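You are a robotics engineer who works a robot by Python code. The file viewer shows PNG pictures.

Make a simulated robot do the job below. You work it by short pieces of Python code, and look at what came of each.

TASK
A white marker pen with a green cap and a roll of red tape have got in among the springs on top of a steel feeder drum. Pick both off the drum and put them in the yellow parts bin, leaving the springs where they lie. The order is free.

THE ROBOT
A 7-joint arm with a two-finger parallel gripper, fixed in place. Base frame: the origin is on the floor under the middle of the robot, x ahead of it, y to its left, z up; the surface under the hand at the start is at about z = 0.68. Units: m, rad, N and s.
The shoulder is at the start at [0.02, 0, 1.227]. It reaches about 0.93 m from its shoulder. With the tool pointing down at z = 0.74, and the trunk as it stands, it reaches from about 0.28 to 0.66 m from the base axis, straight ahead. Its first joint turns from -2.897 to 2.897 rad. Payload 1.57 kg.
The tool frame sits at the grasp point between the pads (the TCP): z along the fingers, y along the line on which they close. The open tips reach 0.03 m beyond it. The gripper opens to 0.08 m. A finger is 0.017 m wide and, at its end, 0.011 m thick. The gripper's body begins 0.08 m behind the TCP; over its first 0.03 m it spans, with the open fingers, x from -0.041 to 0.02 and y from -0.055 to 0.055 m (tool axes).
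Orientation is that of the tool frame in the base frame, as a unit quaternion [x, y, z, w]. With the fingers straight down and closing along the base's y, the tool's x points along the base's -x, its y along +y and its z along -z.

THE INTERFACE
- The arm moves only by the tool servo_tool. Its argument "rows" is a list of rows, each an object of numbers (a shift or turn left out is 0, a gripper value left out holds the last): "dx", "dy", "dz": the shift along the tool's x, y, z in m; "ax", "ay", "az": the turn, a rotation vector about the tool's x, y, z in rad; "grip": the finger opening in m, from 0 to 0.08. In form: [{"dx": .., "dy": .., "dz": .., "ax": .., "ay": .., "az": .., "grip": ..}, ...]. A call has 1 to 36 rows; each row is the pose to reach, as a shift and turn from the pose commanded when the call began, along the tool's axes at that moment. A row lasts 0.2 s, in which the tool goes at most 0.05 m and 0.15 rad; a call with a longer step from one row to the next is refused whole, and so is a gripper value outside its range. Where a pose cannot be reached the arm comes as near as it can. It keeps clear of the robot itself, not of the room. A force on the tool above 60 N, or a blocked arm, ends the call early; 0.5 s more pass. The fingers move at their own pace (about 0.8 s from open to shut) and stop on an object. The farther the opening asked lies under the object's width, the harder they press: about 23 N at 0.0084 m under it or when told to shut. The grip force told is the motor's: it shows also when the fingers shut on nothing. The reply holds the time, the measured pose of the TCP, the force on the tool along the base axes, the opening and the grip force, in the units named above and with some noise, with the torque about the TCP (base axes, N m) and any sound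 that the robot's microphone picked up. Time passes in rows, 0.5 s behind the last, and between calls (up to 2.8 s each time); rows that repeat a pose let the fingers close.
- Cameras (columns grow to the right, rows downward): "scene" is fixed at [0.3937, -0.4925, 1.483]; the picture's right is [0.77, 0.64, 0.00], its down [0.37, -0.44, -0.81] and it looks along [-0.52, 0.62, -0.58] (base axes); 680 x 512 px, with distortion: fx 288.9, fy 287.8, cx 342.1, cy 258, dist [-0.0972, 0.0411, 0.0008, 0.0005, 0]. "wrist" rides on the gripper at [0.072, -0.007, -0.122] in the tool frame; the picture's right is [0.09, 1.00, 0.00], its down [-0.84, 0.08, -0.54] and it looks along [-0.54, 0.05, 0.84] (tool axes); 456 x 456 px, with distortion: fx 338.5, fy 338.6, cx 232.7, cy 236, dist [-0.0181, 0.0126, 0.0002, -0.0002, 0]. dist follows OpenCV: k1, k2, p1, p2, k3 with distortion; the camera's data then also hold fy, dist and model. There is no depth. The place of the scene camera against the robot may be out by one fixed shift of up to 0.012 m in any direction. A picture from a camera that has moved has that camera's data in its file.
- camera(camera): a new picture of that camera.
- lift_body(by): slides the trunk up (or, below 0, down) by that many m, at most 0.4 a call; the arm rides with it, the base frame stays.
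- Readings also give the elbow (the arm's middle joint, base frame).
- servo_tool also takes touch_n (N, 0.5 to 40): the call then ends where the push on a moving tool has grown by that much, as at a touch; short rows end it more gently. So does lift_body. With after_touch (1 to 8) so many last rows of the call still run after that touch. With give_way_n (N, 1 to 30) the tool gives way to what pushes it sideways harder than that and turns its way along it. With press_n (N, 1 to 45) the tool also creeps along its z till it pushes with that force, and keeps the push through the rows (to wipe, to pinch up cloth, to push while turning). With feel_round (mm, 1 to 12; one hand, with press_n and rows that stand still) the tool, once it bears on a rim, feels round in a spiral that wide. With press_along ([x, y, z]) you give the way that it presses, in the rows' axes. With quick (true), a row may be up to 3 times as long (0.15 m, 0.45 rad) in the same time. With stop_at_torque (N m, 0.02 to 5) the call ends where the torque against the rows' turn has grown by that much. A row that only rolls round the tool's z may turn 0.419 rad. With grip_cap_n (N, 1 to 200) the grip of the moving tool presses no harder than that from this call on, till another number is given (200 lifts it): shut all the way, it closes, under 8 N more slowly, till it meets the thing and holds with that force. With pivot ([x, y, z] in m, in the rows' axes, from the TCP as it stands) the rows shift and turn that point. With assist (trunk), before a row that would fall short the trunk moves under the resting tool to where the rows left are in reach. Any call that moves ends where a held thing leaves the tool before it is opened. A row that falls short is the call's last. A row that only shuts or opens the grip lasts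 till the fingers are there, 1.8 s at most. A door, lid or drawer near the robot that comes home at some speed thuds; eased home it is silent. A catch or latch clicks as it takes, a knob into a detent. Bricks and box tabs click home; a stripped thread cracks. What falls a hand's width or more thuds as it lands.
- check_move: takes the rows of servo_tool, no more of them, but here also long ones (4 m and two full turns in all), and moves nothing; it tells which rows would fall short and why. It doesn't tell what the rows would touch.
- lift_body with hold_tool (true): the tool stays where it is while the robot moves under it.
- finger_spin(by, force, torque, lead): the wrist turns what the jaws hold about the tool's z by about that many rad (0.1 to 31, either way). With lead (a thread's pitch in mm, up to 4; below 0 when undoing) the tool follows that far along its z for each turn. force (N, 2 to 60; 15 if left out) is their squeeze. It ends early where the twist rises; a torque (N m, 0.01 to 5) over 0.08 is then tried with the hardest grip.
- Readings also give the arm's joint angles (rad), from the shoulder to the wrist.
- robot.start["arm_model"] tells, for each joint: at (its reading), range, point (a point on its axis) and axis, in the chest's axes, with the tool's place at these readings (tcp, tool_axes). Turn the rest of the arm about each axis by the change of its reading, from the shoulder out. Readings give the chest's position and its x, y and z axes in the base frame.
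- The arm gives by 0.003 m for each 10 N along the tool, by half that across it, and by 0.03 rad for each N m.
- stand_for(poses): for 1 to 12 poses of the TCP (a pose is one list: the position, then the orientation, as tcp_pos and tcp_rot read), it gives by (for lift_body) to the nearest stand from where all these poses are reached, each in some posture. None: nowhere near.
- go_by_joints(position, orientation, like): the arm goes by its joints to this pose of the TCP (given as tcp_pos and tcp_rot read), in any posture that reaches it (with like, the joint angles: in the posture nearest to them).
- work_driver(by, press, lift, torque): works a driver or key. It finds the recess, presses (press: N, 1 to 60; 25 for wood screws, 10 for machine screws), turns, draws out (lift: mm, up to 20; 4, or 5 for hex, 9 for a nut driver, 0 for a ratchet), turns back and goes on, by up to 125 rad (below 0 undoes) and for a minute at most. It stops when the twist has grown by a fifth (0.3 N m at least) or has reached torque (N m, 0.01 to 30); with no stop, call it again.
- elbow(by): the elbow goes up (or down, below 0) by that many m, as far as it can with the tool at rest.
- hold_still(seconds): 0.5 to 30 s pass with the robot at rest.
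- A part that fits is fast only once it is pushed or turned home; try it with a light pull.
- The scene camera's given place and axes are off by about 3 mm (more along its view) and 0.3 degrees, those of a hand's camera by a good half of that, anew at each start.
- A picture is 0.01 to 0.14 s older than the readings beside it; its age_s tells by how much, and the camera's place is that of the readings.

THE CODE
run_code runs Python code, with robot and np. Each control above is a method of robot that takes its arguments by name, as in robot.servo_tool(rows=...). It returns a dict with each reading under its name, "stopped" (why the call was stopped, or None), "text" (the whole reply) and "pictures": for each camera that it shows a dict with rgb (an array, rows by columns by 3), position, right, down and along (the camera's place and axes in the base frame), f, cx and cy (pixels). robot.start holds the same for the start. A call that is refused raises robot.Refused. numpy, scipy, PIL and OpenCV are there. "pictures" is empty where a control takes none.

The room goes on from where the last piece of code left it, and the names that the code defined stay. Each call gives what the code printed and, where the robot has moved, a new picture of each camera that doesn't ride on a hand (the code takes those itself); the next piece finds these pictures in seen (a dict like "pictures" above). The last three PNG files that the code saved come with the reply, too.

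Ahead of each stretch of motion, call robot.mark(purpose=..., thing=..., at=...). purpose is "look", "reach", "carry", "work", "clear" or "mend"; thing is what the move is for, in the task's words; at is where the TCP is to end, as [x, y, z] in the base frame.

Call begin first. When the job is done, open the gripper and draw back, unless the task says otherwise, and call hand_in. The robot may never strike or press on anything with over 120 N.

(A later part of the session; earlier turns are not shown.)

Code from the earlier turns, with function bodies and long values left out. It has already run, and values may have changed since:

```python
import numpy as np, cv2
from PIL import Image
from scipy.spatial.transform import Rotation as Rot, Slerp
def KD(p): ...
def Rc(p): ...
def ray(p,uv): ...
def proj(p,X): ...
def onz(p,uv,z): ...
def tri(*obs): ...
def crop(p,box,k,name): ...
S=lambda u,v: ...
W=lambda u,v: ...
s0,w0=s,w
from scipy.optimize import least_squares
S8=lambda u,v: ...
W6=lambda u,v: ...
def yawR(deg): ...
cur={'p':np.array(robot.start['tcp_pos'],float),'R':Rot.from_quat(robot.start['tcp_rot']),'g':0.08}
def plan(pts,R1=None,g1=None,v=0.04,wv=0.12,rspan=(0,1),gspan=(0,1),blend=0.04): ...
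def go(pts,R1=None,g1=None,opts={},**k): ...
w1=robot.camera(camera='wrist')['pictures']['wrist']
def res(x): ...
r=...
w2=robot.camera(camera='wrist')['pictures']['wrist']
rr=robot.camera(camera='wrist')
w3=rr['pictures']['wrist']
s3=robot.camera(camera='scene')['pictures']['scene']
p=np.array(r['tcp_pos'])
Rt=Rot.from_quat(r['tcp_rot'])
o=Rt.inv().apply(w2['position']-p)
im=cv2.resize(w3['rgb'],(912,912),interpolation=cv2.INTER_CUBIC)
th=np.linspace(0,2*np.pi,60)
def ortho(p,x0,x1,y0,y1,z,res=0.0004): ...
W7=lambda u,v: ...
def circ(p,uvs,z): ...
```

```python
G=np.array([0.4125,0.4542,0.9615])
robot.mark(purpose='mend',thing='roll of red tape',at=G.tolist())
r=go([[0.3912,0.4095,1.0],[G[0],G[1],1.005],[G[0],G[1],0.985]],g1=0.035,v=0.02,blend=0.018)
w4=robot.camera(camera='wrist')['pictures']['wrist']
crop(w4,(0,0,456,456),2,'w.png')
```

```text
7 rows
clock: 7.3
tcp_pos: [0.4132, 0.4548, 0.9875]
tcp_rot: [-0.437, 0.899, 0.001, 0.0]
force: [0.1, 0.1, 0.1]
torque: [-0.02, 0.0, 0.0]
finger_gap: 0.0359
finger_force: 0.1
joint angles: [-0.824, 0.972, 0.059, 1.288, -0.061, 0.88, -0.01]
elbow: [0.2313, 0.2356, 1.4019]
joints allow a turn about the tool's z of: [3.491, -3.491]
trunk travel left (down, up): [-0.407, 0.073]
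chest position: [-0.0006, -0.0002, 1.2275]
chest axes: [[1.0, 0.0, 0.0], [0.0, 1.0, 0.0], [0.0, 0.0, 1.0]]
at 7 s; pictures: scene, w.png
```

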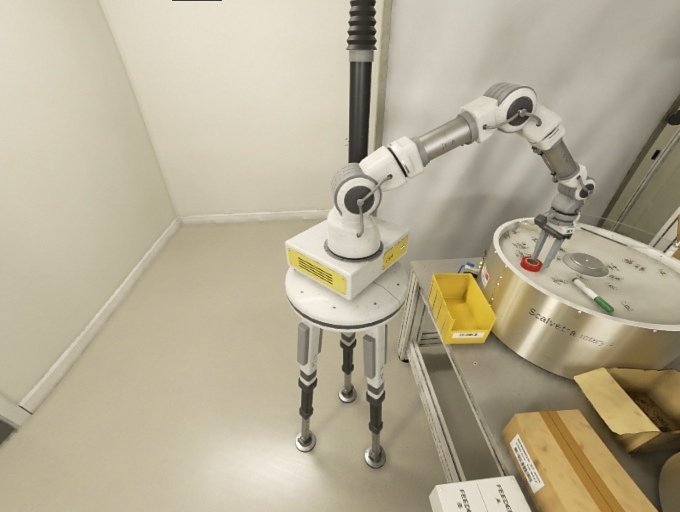

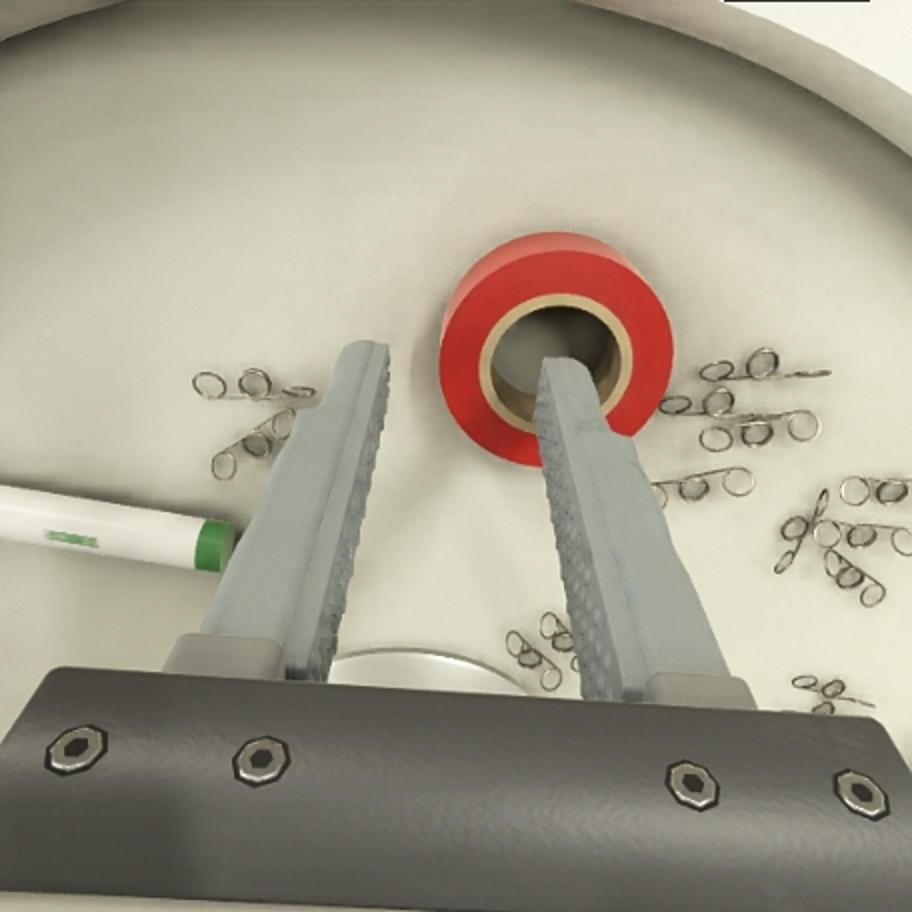

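```python
print(circ(w4,[W(*q) for q in((492,362),(620,360),(556,307),(510,322),(602,323),(510,407))],.947))
robot.mark(purpose='mend',thing='roll of red tape',at=G.tolist())
r=go([G],v=0.008,opts={'touch_n':4})
if not r['stopped']:
    r=robot.servo_tool(rows=[{'grip':0.0}],grip_cap_n=7.5);cur['g']=0.0;print(r['text'])
rr=robot.camera(camera='wrist');w5=rr['pictures']['wrist'];print(rr['text'])
crop(w5,(0,0,456,456),2,'w.png')
```

```text
(array([0.3917, 0.4667, 0.0164]), np.float64(0.0006))
4 rows
clock: 8.7
tcp_pos: [0.4136, 0.4543, 0.962]
tcp_rot: [-0.437, 0.899, 0.002, 0.001]
force: [0.5, -0.2, 0.2]
torque: [0.01, 0.01, 0.01]
finger_gap: 0.0359
finger_force: 0.0
joint angles: [-0.824, 1.016, 0.058, 1.285, -0.065, 0.841, -0.009]
elbow: [0.239, 0.2383, 1.3894]
joints allow a turn about the tool's z of: [3.491, -3.491]
trunk travel left (down, up): [-0.407, 0.073]
chest position: [-0.0006, -0.0002, 1.2275]
chest axes: [[1.0, 0.0, 0.0], [0.0, 1.0, 0.0], [0.0, 0.0, 1.0]]
clock: 10.5
tcp_pos: [0.4134, 0.4547, 0.962]
tcp_rot: [-0.437, 0.899, 0.001, 0.002]
force: [-0.2, -0.6, 0.5]
mean force: [-0.16, 0.04, -0.05]
torque: [-0.05, 0.03, 0.01]
finger_gap: 0.0149
finger_force: 6.9
joint angles: [-0.824, 1.016, 0.058, 1.283, -0.065, 0.841, -0.009]
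elbow: [0.239, 0.2383, 1.3894]
joints allow a turn about the tool's z of: [3.491, -3.491]
trunk travel left (down, up): [-0.407, 0.073]
chest position: [-0.0006, -0.0002, 1.2275]
chest axes: [[1.0, 0.0, 0.0], [0.0, 1.0, 0.0], [0.0, 0.0, 1.0]]
taken
at 11 s; pictures: scene, w.png
```

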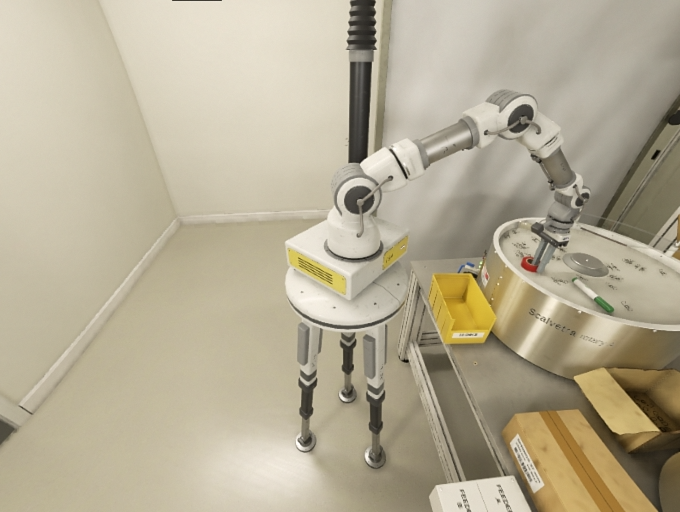

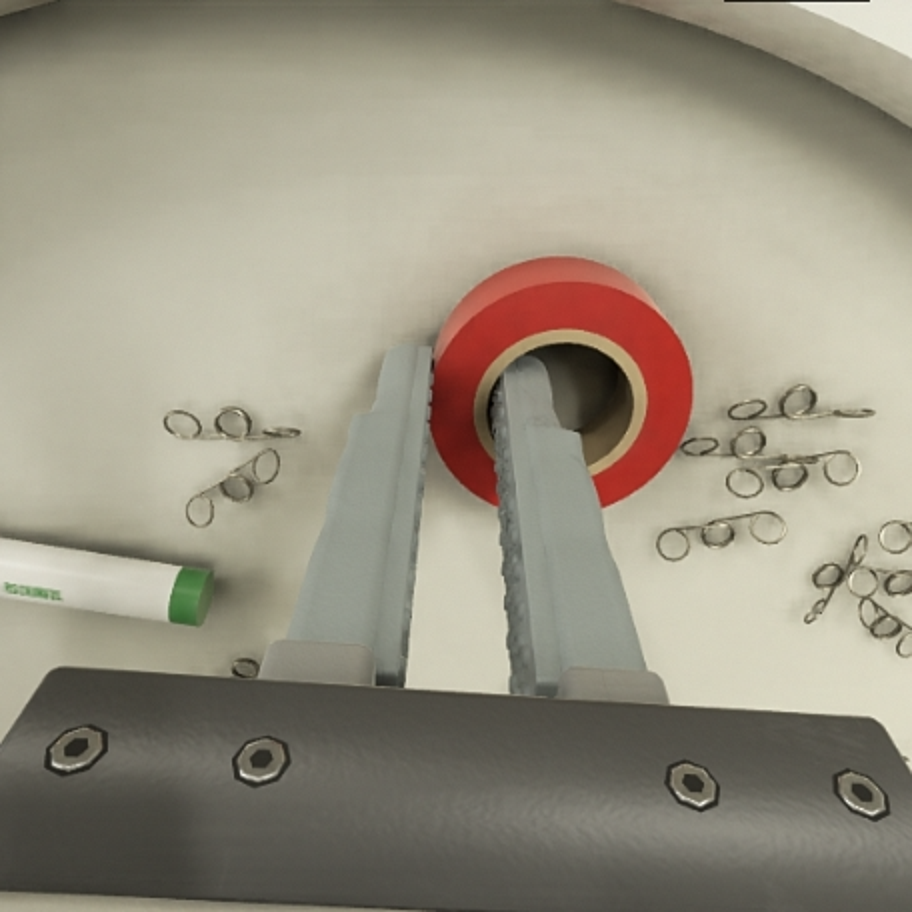

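```python
robot.mark(purpose='carry',thing='roll of red tape',at=[0.211,0.371,0.72])
r=go([[G[0],G[1],1.025],[0.211,0.371,1.025],[0.211,0.371,0.86]],yawR(40),v=0.035,blend=0.06,opts={'grip_cap_n':10})
w6=robot.camera(camera='wrist')['pictures']['wrist']
crop(w6,(0,0,456,456),2,'w.png')
```

```text
15 rows
clock: 14.0
tcp_pos: [0.2107, 0.3735, 0.8616]
tcp_rot: [-0.342, 0.94, 0.001, 0.002]
force: [-0.4, -0.5, -0.6]
torque: [-0.03, -0.03, -0.01]
finger_gap: 0.0145
finger_force: 9.1
joint angles: [-1.091, 0.944, 0.005, 1.981, -0.023, 0.213, 0.417]
elbow: [0.1644, 0.275, 1.4142]
joints allow a turn about the tool's z of: [3.665, -4.538]
trunk travel left (down, up): [-0.407, 0.073]
chest position: [-0.0006, -0.0002, 1.2275]
chest axes: [[1.0, 0.0, 0.0], [0.0, 1.0, 0.0], [0.0, 0.0, 1.0]]
at 14 s; pictures: scene, w.png
```

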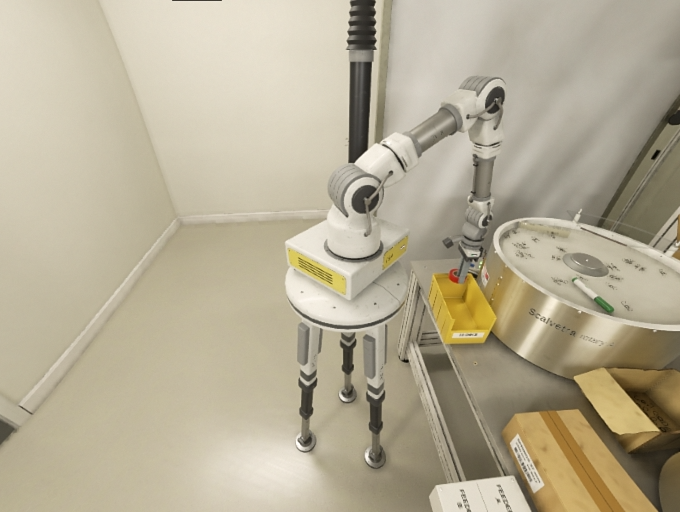

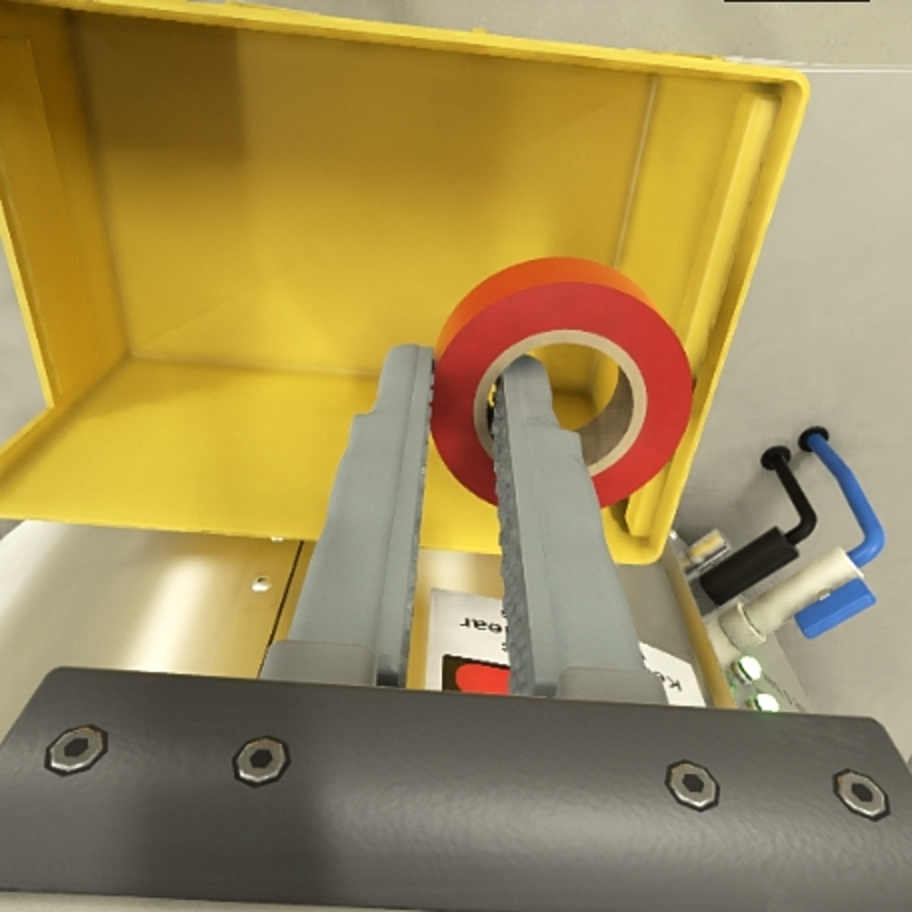

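```python
w6=robot.camera(camera='wrist')['pictures']['wrist']
print('BL',tri((w6,W(808,74)),(w0,W(328,277))),'BR',tri((w6,W(660,566)),(w1,W(833,130)),(w0,W(437,412))))
A=np.array([.643,-.766,0]);B=np.array([.766,.643,0]);O=np.array([.166,.429,0])
ab=lambda X:(round(float((X-O)@A),4),round(float((X-O)@B),4))
for n,uv,z in(('BL',(808,74),.805),('BR',(660,566),.805),('FR',(0,515),.805),('near rim',(100,3),.805),('ledge',(745,95),.79),('ledge',(628,525),.79),('floor FR',(131,355),.685),('floor BR',(590,397),.685),('floor back',(655,78),.685),('floor front',(75,15),.685),('lip',(50,405),.745)):
    print(n,ab(onz(w6,W(*uv),z)))
print('tcp',ab(cur['p']))
print(tri((w6,W(50,407)),(s0,(415+665/9-.5,255+675/9-.5))))
print(robot.check_move(rows=plan([[0.213,0.371,0.712]])[0])['text'])
crop(seen['scene'],(415,190,525,350),6,'s.png')
```

```text
BL (array([0.1103, 0.3823, 0.8056]), [0.001, 0.001]) BR (array([0.2219, 0.4778, 0.8061]), [0.0006, 0.0019, 0.0018])
BL (-0.0001, -0.0736)
BR (-0.0024, 0.0746)
FR (0.2202, 0.0724)
near rim (0.1589, -0.0726)
ledge (0.0075, -0.0677)
ledge (0.0071, 0.069)
floor FR (0.2255, 0.0676)
floor BR (0.0043, 0.0701)
floor back (0.0051, -0.0667)
floor front (0.2222, -0.0672)
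lip (0.2321, 0.0637)
tcp (0.0734, -0.0028)
(array([0.3635, 0.2938, 0.7485]), [0.0015, 0.0015])
every row is in reach
at 14 s; pictures: scene, s.png
```

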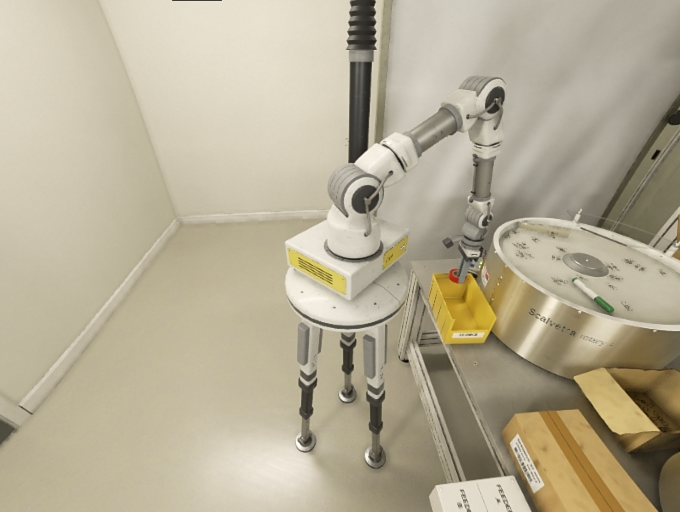

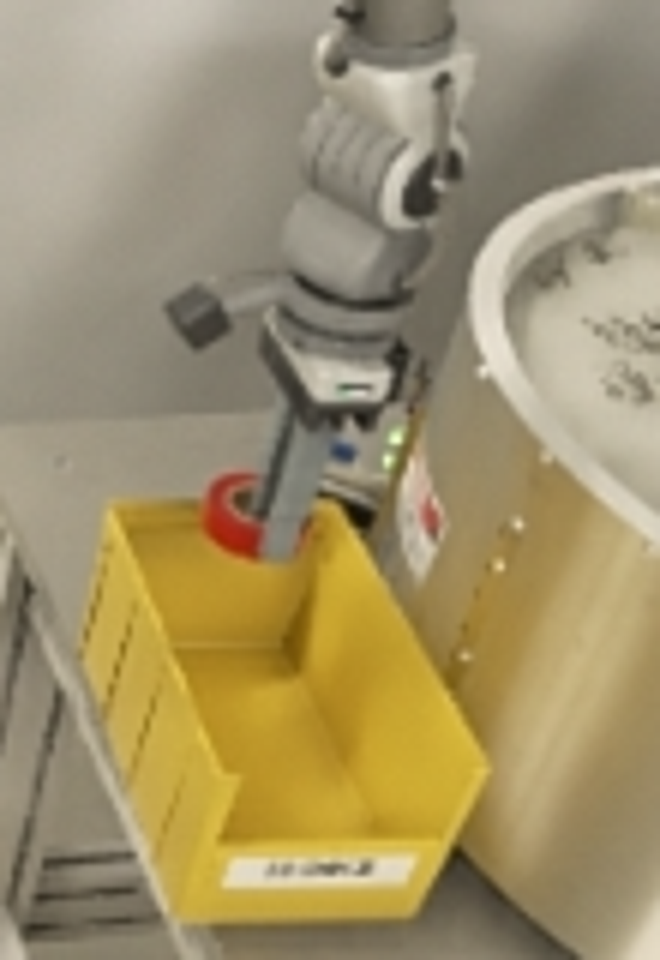

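```python
Pt=O+0.073*A-0.025*B
robot.mark(purpose='carry',thing='roll of red tape',at=[Pt[0],Pt[1],0.718])
r=go([[Pt[0],Pt[1],0.79],[Pt[0],Pt[1],0.729]],v=0.025)
if not r['stopped'] and abs(r['force'][2])<3:
    r=go([[Pt[0],Pt[1],0.712]],v=0.003,opts={'touch_n':2})
w7=robot.camera(camera='wrist')['pictures']['wrist']
crop(w7,(0,0,456,456),2,'w.png')
```

```text
7 rows
clock: 15.8
tcp_pos: [0.1924, 0.3581, 0.7277]
tcp_rot: [-0.342, 0.94, 0.001, 0.001]
force: [-0.4, 0.2, -1.5]
torque: [-0.03, 0.02, 0.03]
finger_gap: 0.0145
finger_force: 8.8
joint angles: [-1.119, 1.293, 0.0, 1.829, -0.007, 0.016, 0.428]
elbow: [0.1759, 0.3191, 1.2934]
joints allow a turn about the tool's z of: [5.411, -4.712]
trunk travel left (down, up): [-0.407, 0.073]
chest position: [-0.0006, -0.0001, 1.2275]
chest axes: [[1.0, 0.0, 0.0], [0.0, 1.0, -0.0001], [0.0, 0.0001, 1.0]]
8 rows
clock: 17.5
tcp_pos: [0.1947, 0.3584, 0.7209]
tcp_rot: [-0.342, 0.94, 0.001, 0.001]
force: [-0.9, 0.8, 0.6]
torque: [-0.03, 0.03, 0.01]
finger_gap: 0.0145
finger_force: 9.0
joint angles: [-1.117, 1.314, 0.0, 1.806, -0.007, 0.016, 0.426]
elbow: [0.1764, 0.3201, 1.2865]
joints allow a turn about the tool's z of: [5.411, -4.712]
trunk travel left (down, up): [-0.407, 0.073]
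chest position: [-0.0006, -0.0002, 1.2274]
chest axes: [[1.0, 0.0, 0.0], [0.0, 1.0, 0.0], [0.0, 0.0, 1.0]]
stopped in row 6: the force on the tool changed by as much as was asked; the commanded pose now lies on the row's line, as far along as the tool got
at 18 s; pictures: scene, w.png
```

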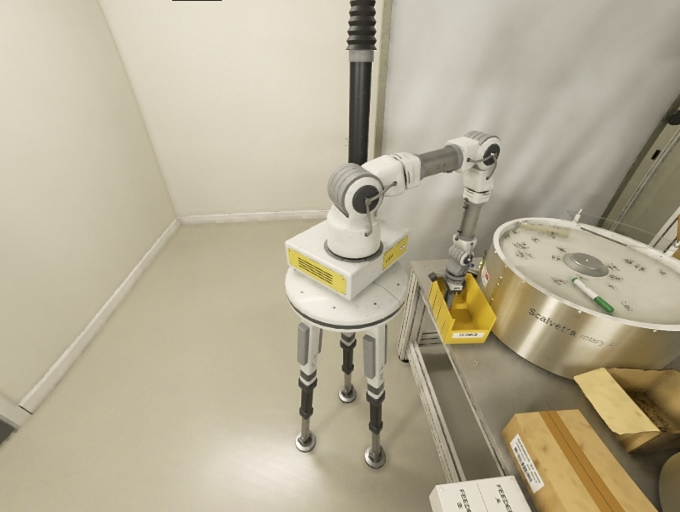

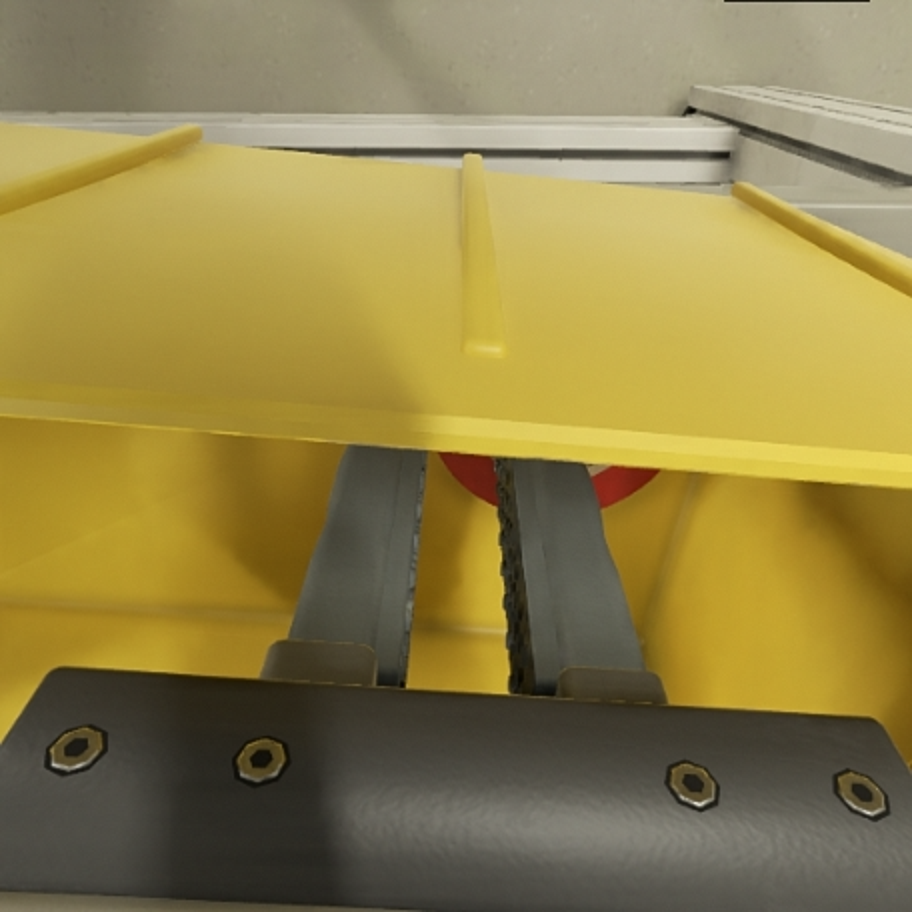

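```python
s7=seen['scene']
ims=[ortho(p,.46,.66,.33,.55,.9375) for p in(s7,w1,w4)]
for im in ims:
    for k in range(0,550,125): 
        cv2.line(im,(0,k),(500,k),(0,0,255),1)
    for k in range(100,500,125): cv2.line(im,(k,0),(k,550),(0,0,255),1)
Image.fromarray(np.hstack(ims)).save('o.png')
def markerR(yaw,lean): return yawR(yaw)*Rot.from_euler('x',-lean,degrees=True)
for lean in (0,2,4,6,8,10):
    Rm=markerR(-43,lean);zt=Rm.apply([0,0,1]);c=np.array([.567,.424,.9375])-0.024*zt
    print(lean,zt.round(3),c.round(3),robot.stand_for(poses=[[*c,*Rm.as_quat()],[*(c-0.06*zt),*Rm.as_quat()]])['text'])
```

```text
0 [ 0.  0. -1.] [0.567 0.424 0.962] by: None
2 [ 0.024  0.026 -0.999] [0.566 0.423 0.961] by: None
4 [ 0.048  0.051 -0.998] [0.566 0.423 0.961] by: None
6 [ 0.071  0.076 -0.995] [0.565 0.422 0.961] by: 0.0
8 [ 0.095  0.102 -0.99 ] [0.565 0.422 0.961] by: 0.0
10 [ 0.118  0.127 -0.985] [0.564 0.421 0.961] by: 0.0
at 18 s; pictures: scene, o.png
```

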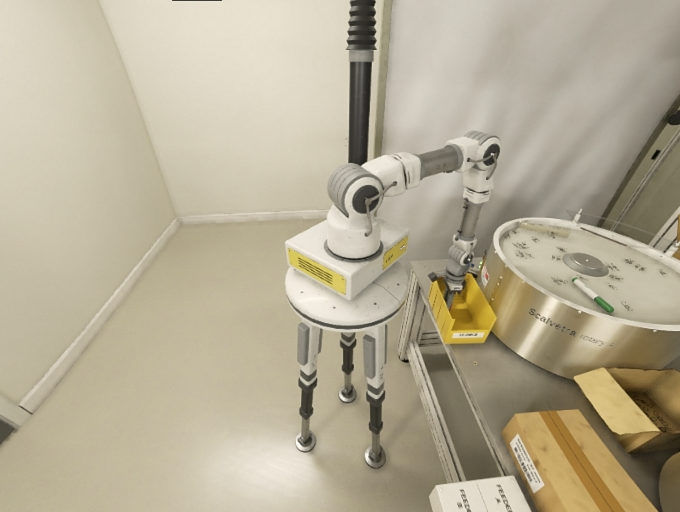

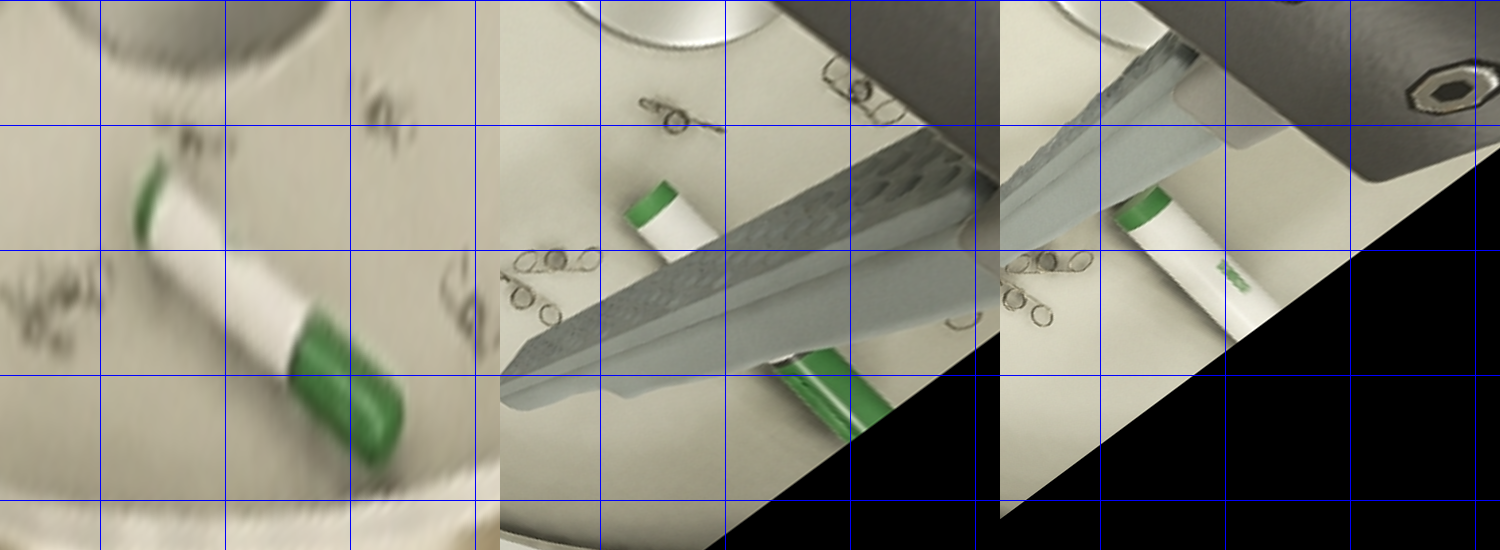

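```python
Rm=markerR(-45,7);zt=Rm.apply([0,0,1]);M=np.array([.565,.424,.9375])-0.024*zt;H=M-0.05*zt
p0=cur['p'].copy()
path=[[p0[0],p0[1],1.04],[H[0]-.02,H[1]-.005,1.04],H]
ck=robot.check_move(rows=plan(path,Rm,0.042,rspan=(.2,.9),gspan=(.3,.6),blend=0.07)[0])['text'];print(ck)
if ck.startswith('every row'):
    robot.mark(purpose='clear',thing='roll of red tape',at=[p0[0],p0[1],0.86])
    r=robot.servo_tool(rows=[{'grip':0.034}]);cur['g']=0.034;print(r['finger_gap'],r['stopped'])
    robot.mark(purpose='reach',thing='white marker pen with a green cap',at=M.tolist())
    r=go(path,Rm,0.042,rspan=(.2,.9),gspan=(.3,.6),blend=0.07)
    w8=robot.camera(camera='wrist')['pictures']['wrist']
    crop(w8,(0,0,456,456),2,'w.png')
```

```text
every row is in reach
0.0336 None
23 rows
clock: 23.0
tcp_pos: [0.5577, 0.4174, 1.0102]
tcp_rot: [0.379, 0.923, 0.057, 0.023]
force: [0.5, 0.7, 0.9]
torque: [-0.02, 0.0, -0.04]
finger_gap: 0.0414
finger_force: 0.1
joint angles: [-0.808, 1.126, -0.353, 0.949, 0.396, 1.002, 1.251]
elbow: [0.2599, 0.2384, 1.3521]
joints allow a turn about the tool's z of: [1.92, -4.712]
trunk travel left (down, up): [-0.407, 0.073]
chest position: [-0.0006, -0.0001, 1.2275]
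chest axes: [[1.0, 0.0, 0.0], [0.0, 1.0, -0.0001], [0.0, 0.0001, 1.0]]
at 23 s; pictures: scene, w.png
```

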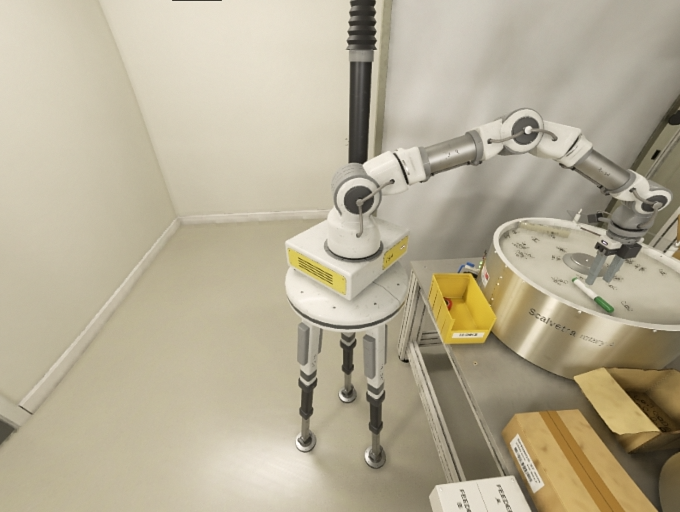

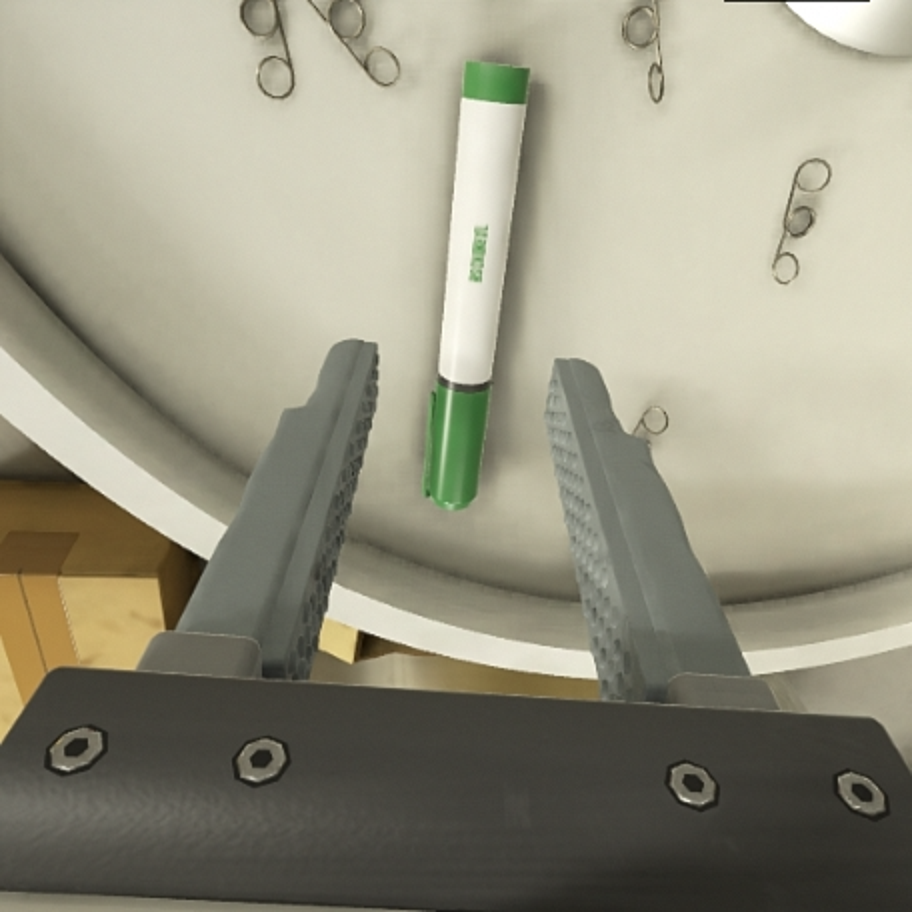

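```python
w9=robot.camera(camera='wrist')['pictures']['wrist']
print(w8['position'],w9['position'])
for p in (w8,w9):
    im=p['rgb'].astype(int);m=((im[...,1]-im[...,0]>25)&(im[...,1]-im[...,2]>25)).astype('u1')
    n,l,st,ce=cv2.connectedComponentsWithStats(m)
    print([(c.round(1),onz(p,c,.9375).round(4)) for c,s_ in zip(ce[1:],st[1:]) if s_[4]>200])
for uv in((497,63),(462,98),(526,104),(439,378),(492,383),(449,508)): print(uv,onz(w8,W(*uv),.9375).round(4))
print('springs',tri((w8,W(276,77)),(w5,W(181,423))),tri((w8,W(382,66)),(w5,W(200,511))))
print('end',tri((w8,W(497,65)),(w5,W(204,598))))
print(M,H)
```

```text
[0.4921 0.4524 1.1304] [0.4921 0.4524 1.1304]
[(array([246.5,  41.1]), array([0.5207, 0.4684, 0.9375])), (array([226.5, 223.2]), array([0.5957, 0.3922, 0.9375]))]
[(array([246.4,  41.1]), array([0.5206, 0.4683, 0.9375])), (array([226.5, 223.3]), array([0.5958, 0.3922, 0.9375]))]
(497, 63) [0.5177 0.4716 0.9375]
(462, 98) [0.518  0.4601 0.9375]
(526, 104) [0.5296 0.4719 0.9375]
(439, 378) [0.5729 0.4051 0.9375]
(492, 383) [0.5857 0.4164 0.9375]
(449, 508) [0.6137 0.3747 0.9375]
springs (array([0.4853, 0.4259, 0.9258]), [0.0009, 0.0009]) (array([0.5007, 0.4487, 0.9276]), [0.0006, 0.0006])
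end (array([0.519 , 0.4712, 0.9328]), [0.0007, 0.0007])
[0.56293181 0.42193181 0.96132111] [0.55862308 0.41762308 1.01094842]
at 23 s; pictures: none, as the robot has not moved
```

```python
M=np.array([.5657,.4230,.936])-0.0252*zt
robot.mark(purpose='reach',thing='white marker pen with a green cap',at=M.tolist())
r=go([M],g1=0.033,v=0.008,opts={'touch_n':3})
if r['tcp_pos'][2]<0.9635 and r['force'][2]<3:
    r=robot.servo_tool(rows=[{'grip':0.0}],grip_cap_n=7.5);cur['g']=0.0;print(r['text'])
w10=robot.camera(camera='wrist')['pictures']['wrist']
crop(w10,(0,0,456,456),2,'w.png')
```

```text
9 rows
clock: 25.7
tcp_pos: [0.5621, 0.4198, 0.9624]
tcp_rot: [0.382, 0.922, 0.056, 0.023]
force: [-0.1, 0.3, 0.1]
torque: [-0.01, 0.03, 0.01]
finger_gap: 0.0323
finger_force: 0.0
joint angles: [-0.794, 1.225, -0.339, 0.894, 0.405, 0.955, 1.258]
elbow: [0.274, 0.2402, 1.3208]
joints allow a turn about the tool's z of: [1.92, -4.712]
trunk travel left (down, up): [-0.407, 0.073]
chest position: [-0.0006, -0.0002, 1.2275]
chest axes: [[1.0, 0.0, 0.0], [0.0, 1.0, 0.0], [0.0, 0.0, 1.0]]
clock: 27.3
tcp_pos: [0.562, 0.42, 0.9625]
tcp_rot: [0.382, 0.922, 0.056, 0.023]
force: [-0.4, 0.0, -0.5]
mean force: [0.02, 0.0, -0.04]
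torque: [0.03, 0.0, -0.06]
finger_gap: 0.0161
finger_force: 6.9
joint angles: [-0.794, 1.225, -0.339, 0.894, 0.405, 0.955, 1.258]
elbow: [0.274, 0.2402, 1.3208]
joints allow a turn about the tool's z of: [1.92, -4.712]
trunk travel left (down, up): [-0.407, 0.073]
chest position: [-0.0006, -0.0002, 1.2275]
chest axes: [[1.0, 0.0, 0.0], [0.0, 1.0, 0.0], [0.0, 0.0, 1.0]]
at 27 s; pictures: scene, w.png
```

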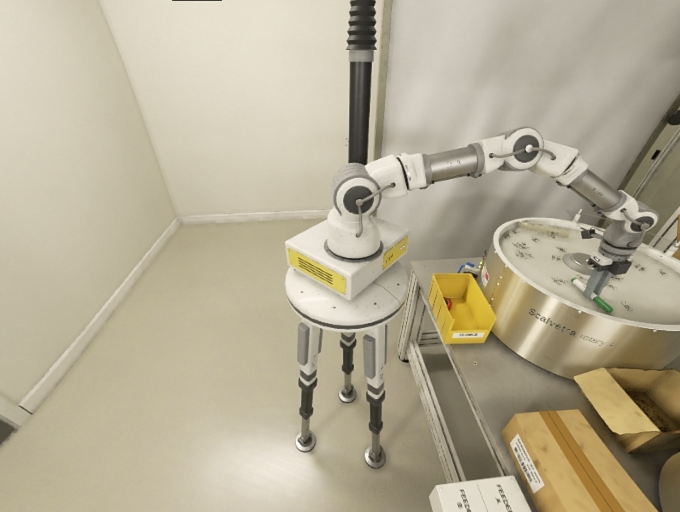

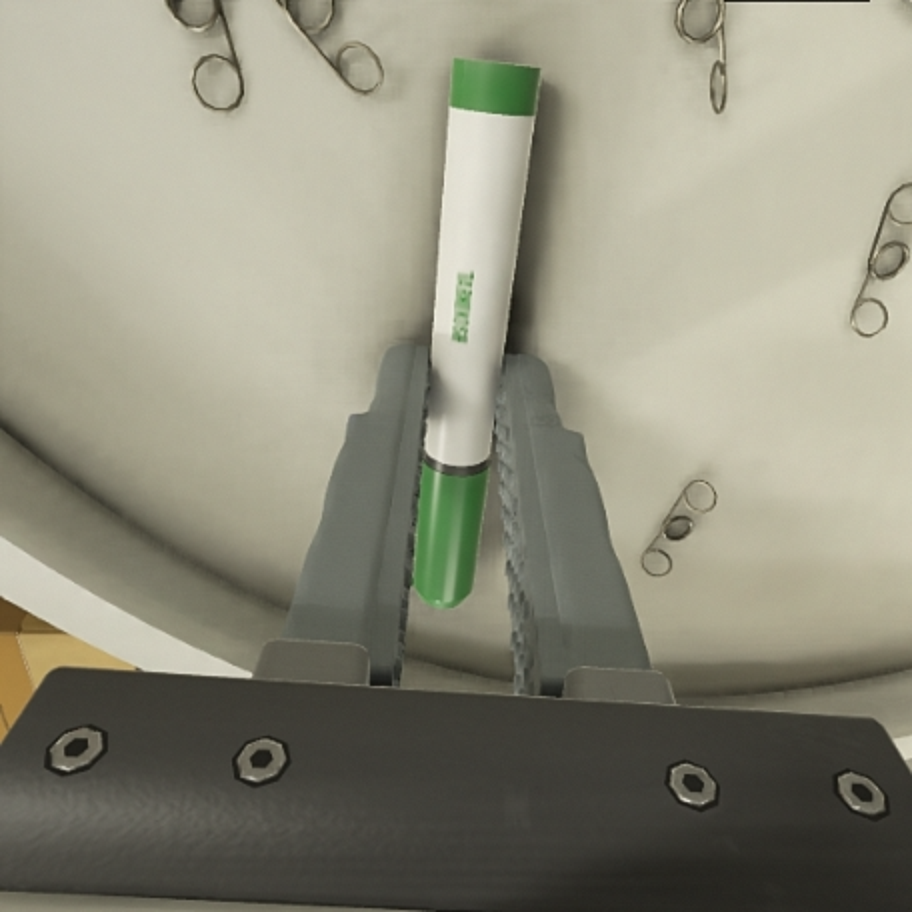

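```python
Pm=O+0.143*A+0.002*B
robot.mark(purpose='carry',thing='white marker pen with a green cap',at=[Pm[0],Pm[1],0.721])
r=go([M-0.07*zt,[Pm[0],Pm[1],1.03],[Pm[0],Pm[1],0.83]],yawR(-62),v=0.037,blend=0.06,rspan=(.1,.8))
w11=robot.camera(camera='wrist')['pictures']['wrist']
crop(w11,(0,0,456,456),2,'w.png')
```

```text
19 rows
clock: 31.6
tcp_pos: [0.2595, 0.321, 0.8287]
tcp_rot: [0.515, 0.857, -0.002, 0.0]
force: [-0.2, -0.3, 0.2]
torque: [0.02, -0.03, 0.0]
finger_gap: 0.0161
finger_force: 5.7
joint angles: [-1.028, 1.021, -0.11, 2.0, 0.649, 0.157, 1.408]
elbow: [0.1933, 0.2759, 1.3853]
joints allow a turn about the tool's z of: [2.094, -6.109]
trunk travel left (down, up): [-0.407, 0.073]
chest position: [-0.0006, -0.0002, 1.2277]
chest axes: [[1.0, 0.0, 0.0], [0.0, 1.0, 0.0], [0.0, 0.0, 1.0]]
at 32 s; pictures: scene, w.png
```

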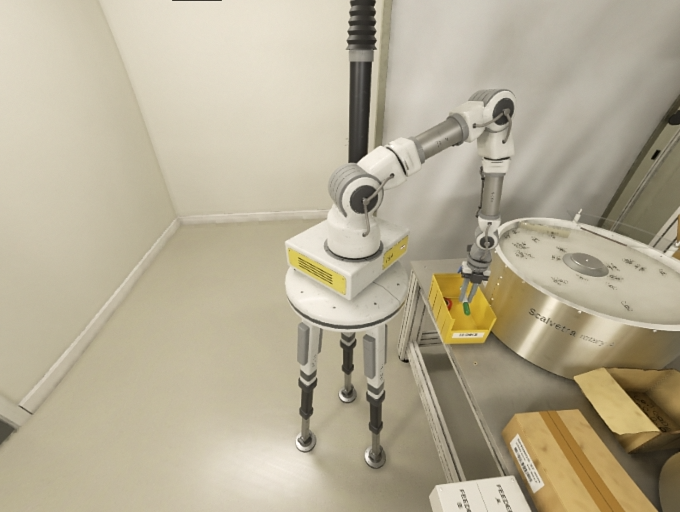

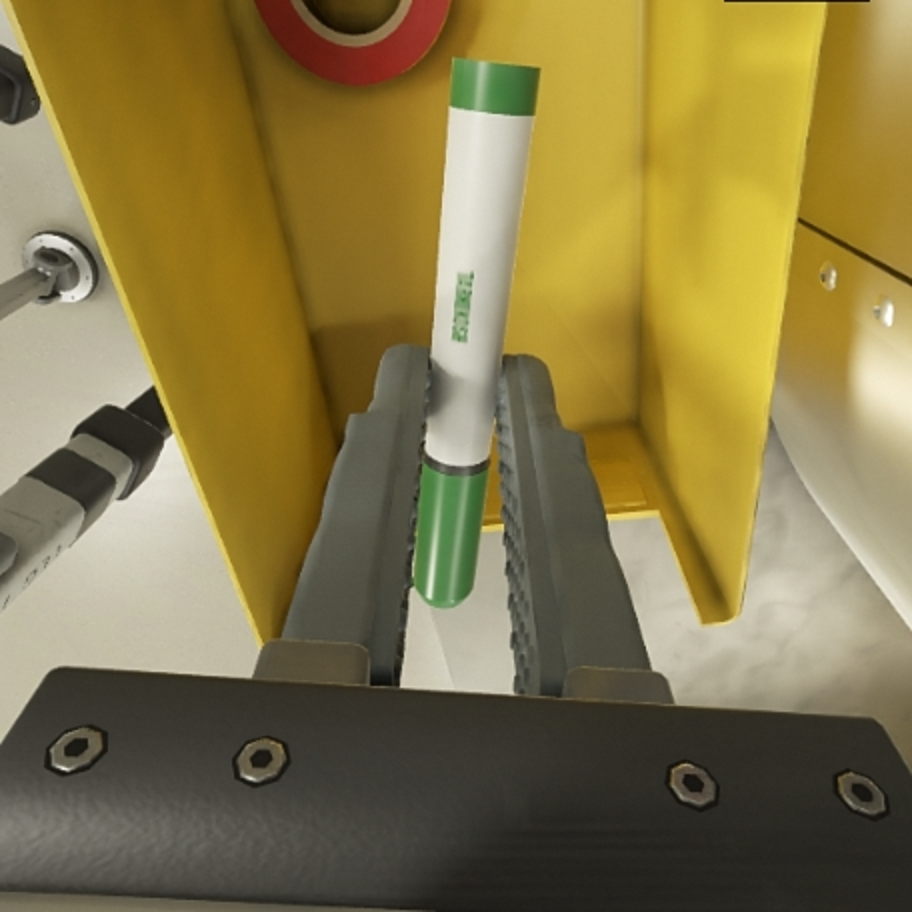

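```python
c,_=circ(w11,[W(*q) for q in((254,2),(285,52),(330,80),(365,86),(410,68),(440,33),(451,2))],.706)
tc=np.array([c[0],c[1],0]);xt=cur['R'].apply([1,0,0])
e1,e2=Pm+.069*xt,Pm-.069*xt
gap=np.linalg.norm(e1-tc)-.031-.0085
front=ab(onz(w11,W(637,425),.687))[0]
print(c,ab(tc),ab(e1),ab(e2),gap,front,ab(onz(w11,W(600,510),.74)))
if gap>0.003 and front-ab(e2)[0]>0.007:
    robot.mark(purpose='carry',thing='white marker pen with a green cap',at=[Pm[0],Pm[1],0.721])
    r=go([[Pm[0],Pm[1],0.731]],v=0.022)
    if not r['stopped'] and np.linalg.norm(r['force'])<3:
        r=go([[Pm[0],Pm[1],0.718]],v=0.003,opts={'touch_n':2})
    w12=robot.camera(camera='wrist')['pictures']['wrist']
    crop(w12,(0,0,456,456),2,'w.png')
```

```text
[0.1807 0.3755 0.0309] (0.0504, -0.0231) (0.0755, 0.0164) (0.2105, -0.0124) 0.0072961817427178305 0.2257 (0.2311, 0.0419)
6 rows
clock: 33.2
tcp_pos: [0.2575, 0.3203, 0.7308]
tcp_rot: [0.515, 0.857, 0.001, 0.001]
force: [0.8, -0.6, -0.5]
torque: [0.02, 0.01, -0.01]
finger_gap: 0.0161
finger_force: 7.0
joint angles: [-0.955, 1.288, -0.024, 1.824, 0.658, 0.037, 1.37]
elbow: [0.2269, 0.2915, 1.2966]
joints allow a turn about the tool's z of: [2.269, -6.283]
trunk travel left (down, up): [-0.407, 0.073]
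chest position: [-0.0006, -0.0001, 1.2277]
chest axes: [[1.0, 0.0, -0.0001], [0.0, 1.0, -0.0001], [0.0001, 0.0001, 1.0]]
6 rows
clock: 35.2
tcp_pos: [0.2589, 0.32, 0.72]
tcp_rot: [0.515, 0.857, 0.001, 0.001]
force: [0.3, -0.2, 0.9]
torque: [0.01, 0.04, -0.01]
finger_gap: 0.0161
finger_force: 6.7
joint angles: [-0.946, 1.321, -0.019, 1.796, 0.658, 0.028, 1.367]
elbow: [0.2295, 0.2902, 1.2844]
joints allow a turn about the tool's z of: [2.269, -6.283]
trunk travel left (down, up): [-0.407, 0.073]
chest position: [-0.0006, -0.0002, 1.2277]
chest axes: [[1.0, 0.0, 0.0], [0.0, 1.0, 0.0], [0.0, 0.0, 1.0]]
stopped in row 6: the force on the tool changed by as much as was asked; the commanded pose now lies on the row's line, as far along as the tool got
at 35 s; pictures: scene, w.png
```

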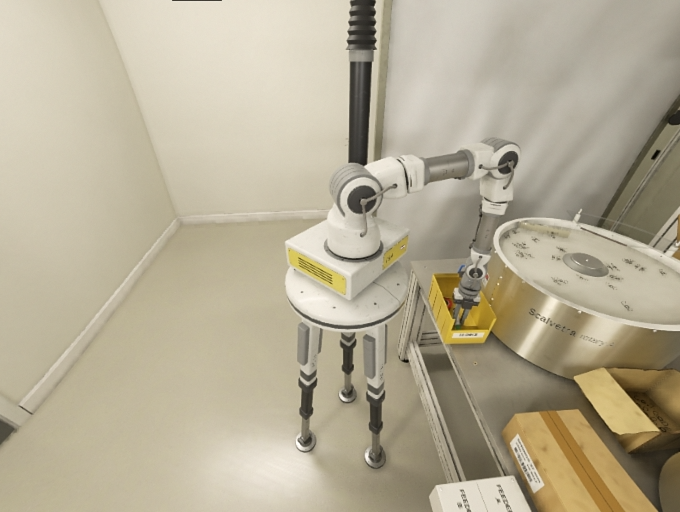

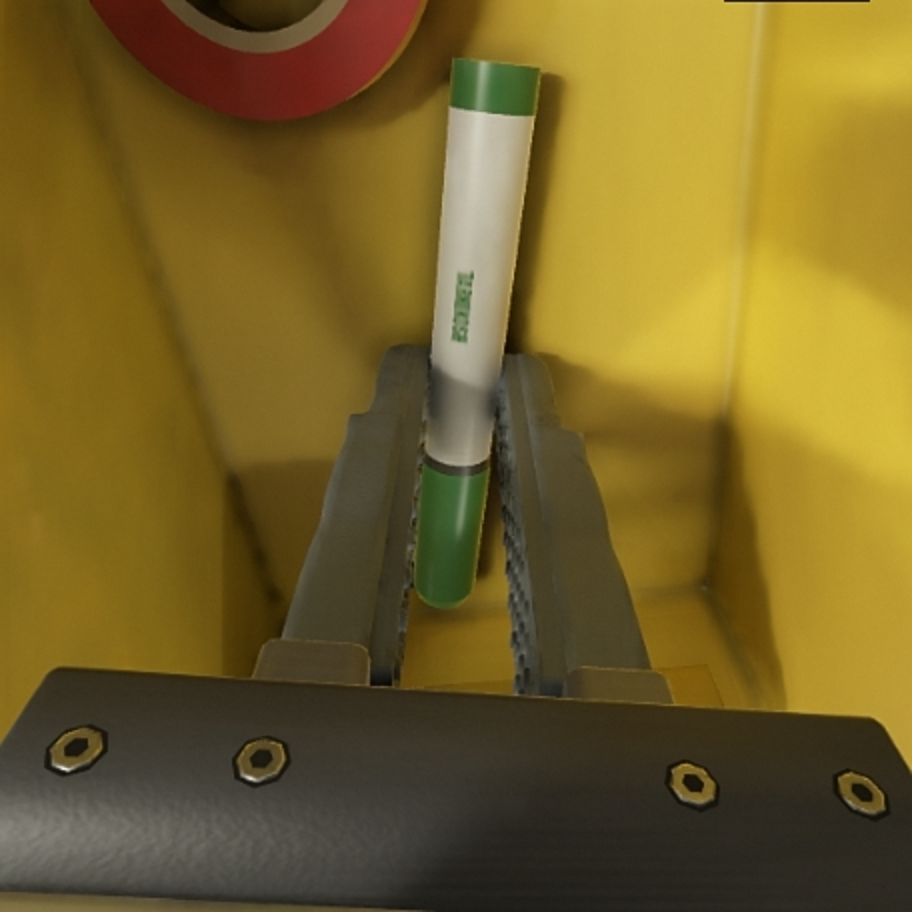

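```python
E=[Pm[0]-0.015,Pm[1]-0.013,1.0]
robot.mark(purpose='clear',thing='white marker pen with a green cap',at=E)
r=robot.servo_tool(rows=[{'grip':0.036}]);cur['g']=0.036
r=go([[cur['p'][0],cur['p'][1],0.87],E],g1=0.08,gspan=(.45,.9))
wf=robot.camera(camera='wrist')['pictures']['wrist'];sf=robot.camera(camera='scene')['pictures']['scene']
crop(wf,(0,0,456,456),2,'w.png')
Image.fromarray(np.vstack([cv2.resize(p['rgb'][205:350,420:680],None,fx=4.5,fy=4.5,interpolation=cv2.INTER_CUBIC) for p in(s0,sf)])).save('s.png')
```

```text
10 rows
clock: 38.3
tcp_pos: [0.2475, 0.3087, 0.9996]
tcp_rot: [0.515, 0.857, 0.001, 0.0]
force: [0.3, -0.1, -0.4]
torque: [0.0, 0.01, 0.0]
finger_gap: 0.0781
finger_force: 0.1
joint angles: [-1.306, 0.576, -0.429, 2.185, 0.517, 0.476, 1.553]
elbow: [0.0914, 0.21, 1.5128]
joints allow a turn about the tool's z of: [1.92, -6.109]
trunk travel left (down, up): [-0.407, 0.073]
chest position: [-0.0006, -0.0002, 1.2277]
chest axes: [[1.0, 0.0, 0.0], [0.0, 1.0, -0.0001], [0.0, 0.0001, 1.0]]
at 38 s; pictures: scene, w.png, s.png
```

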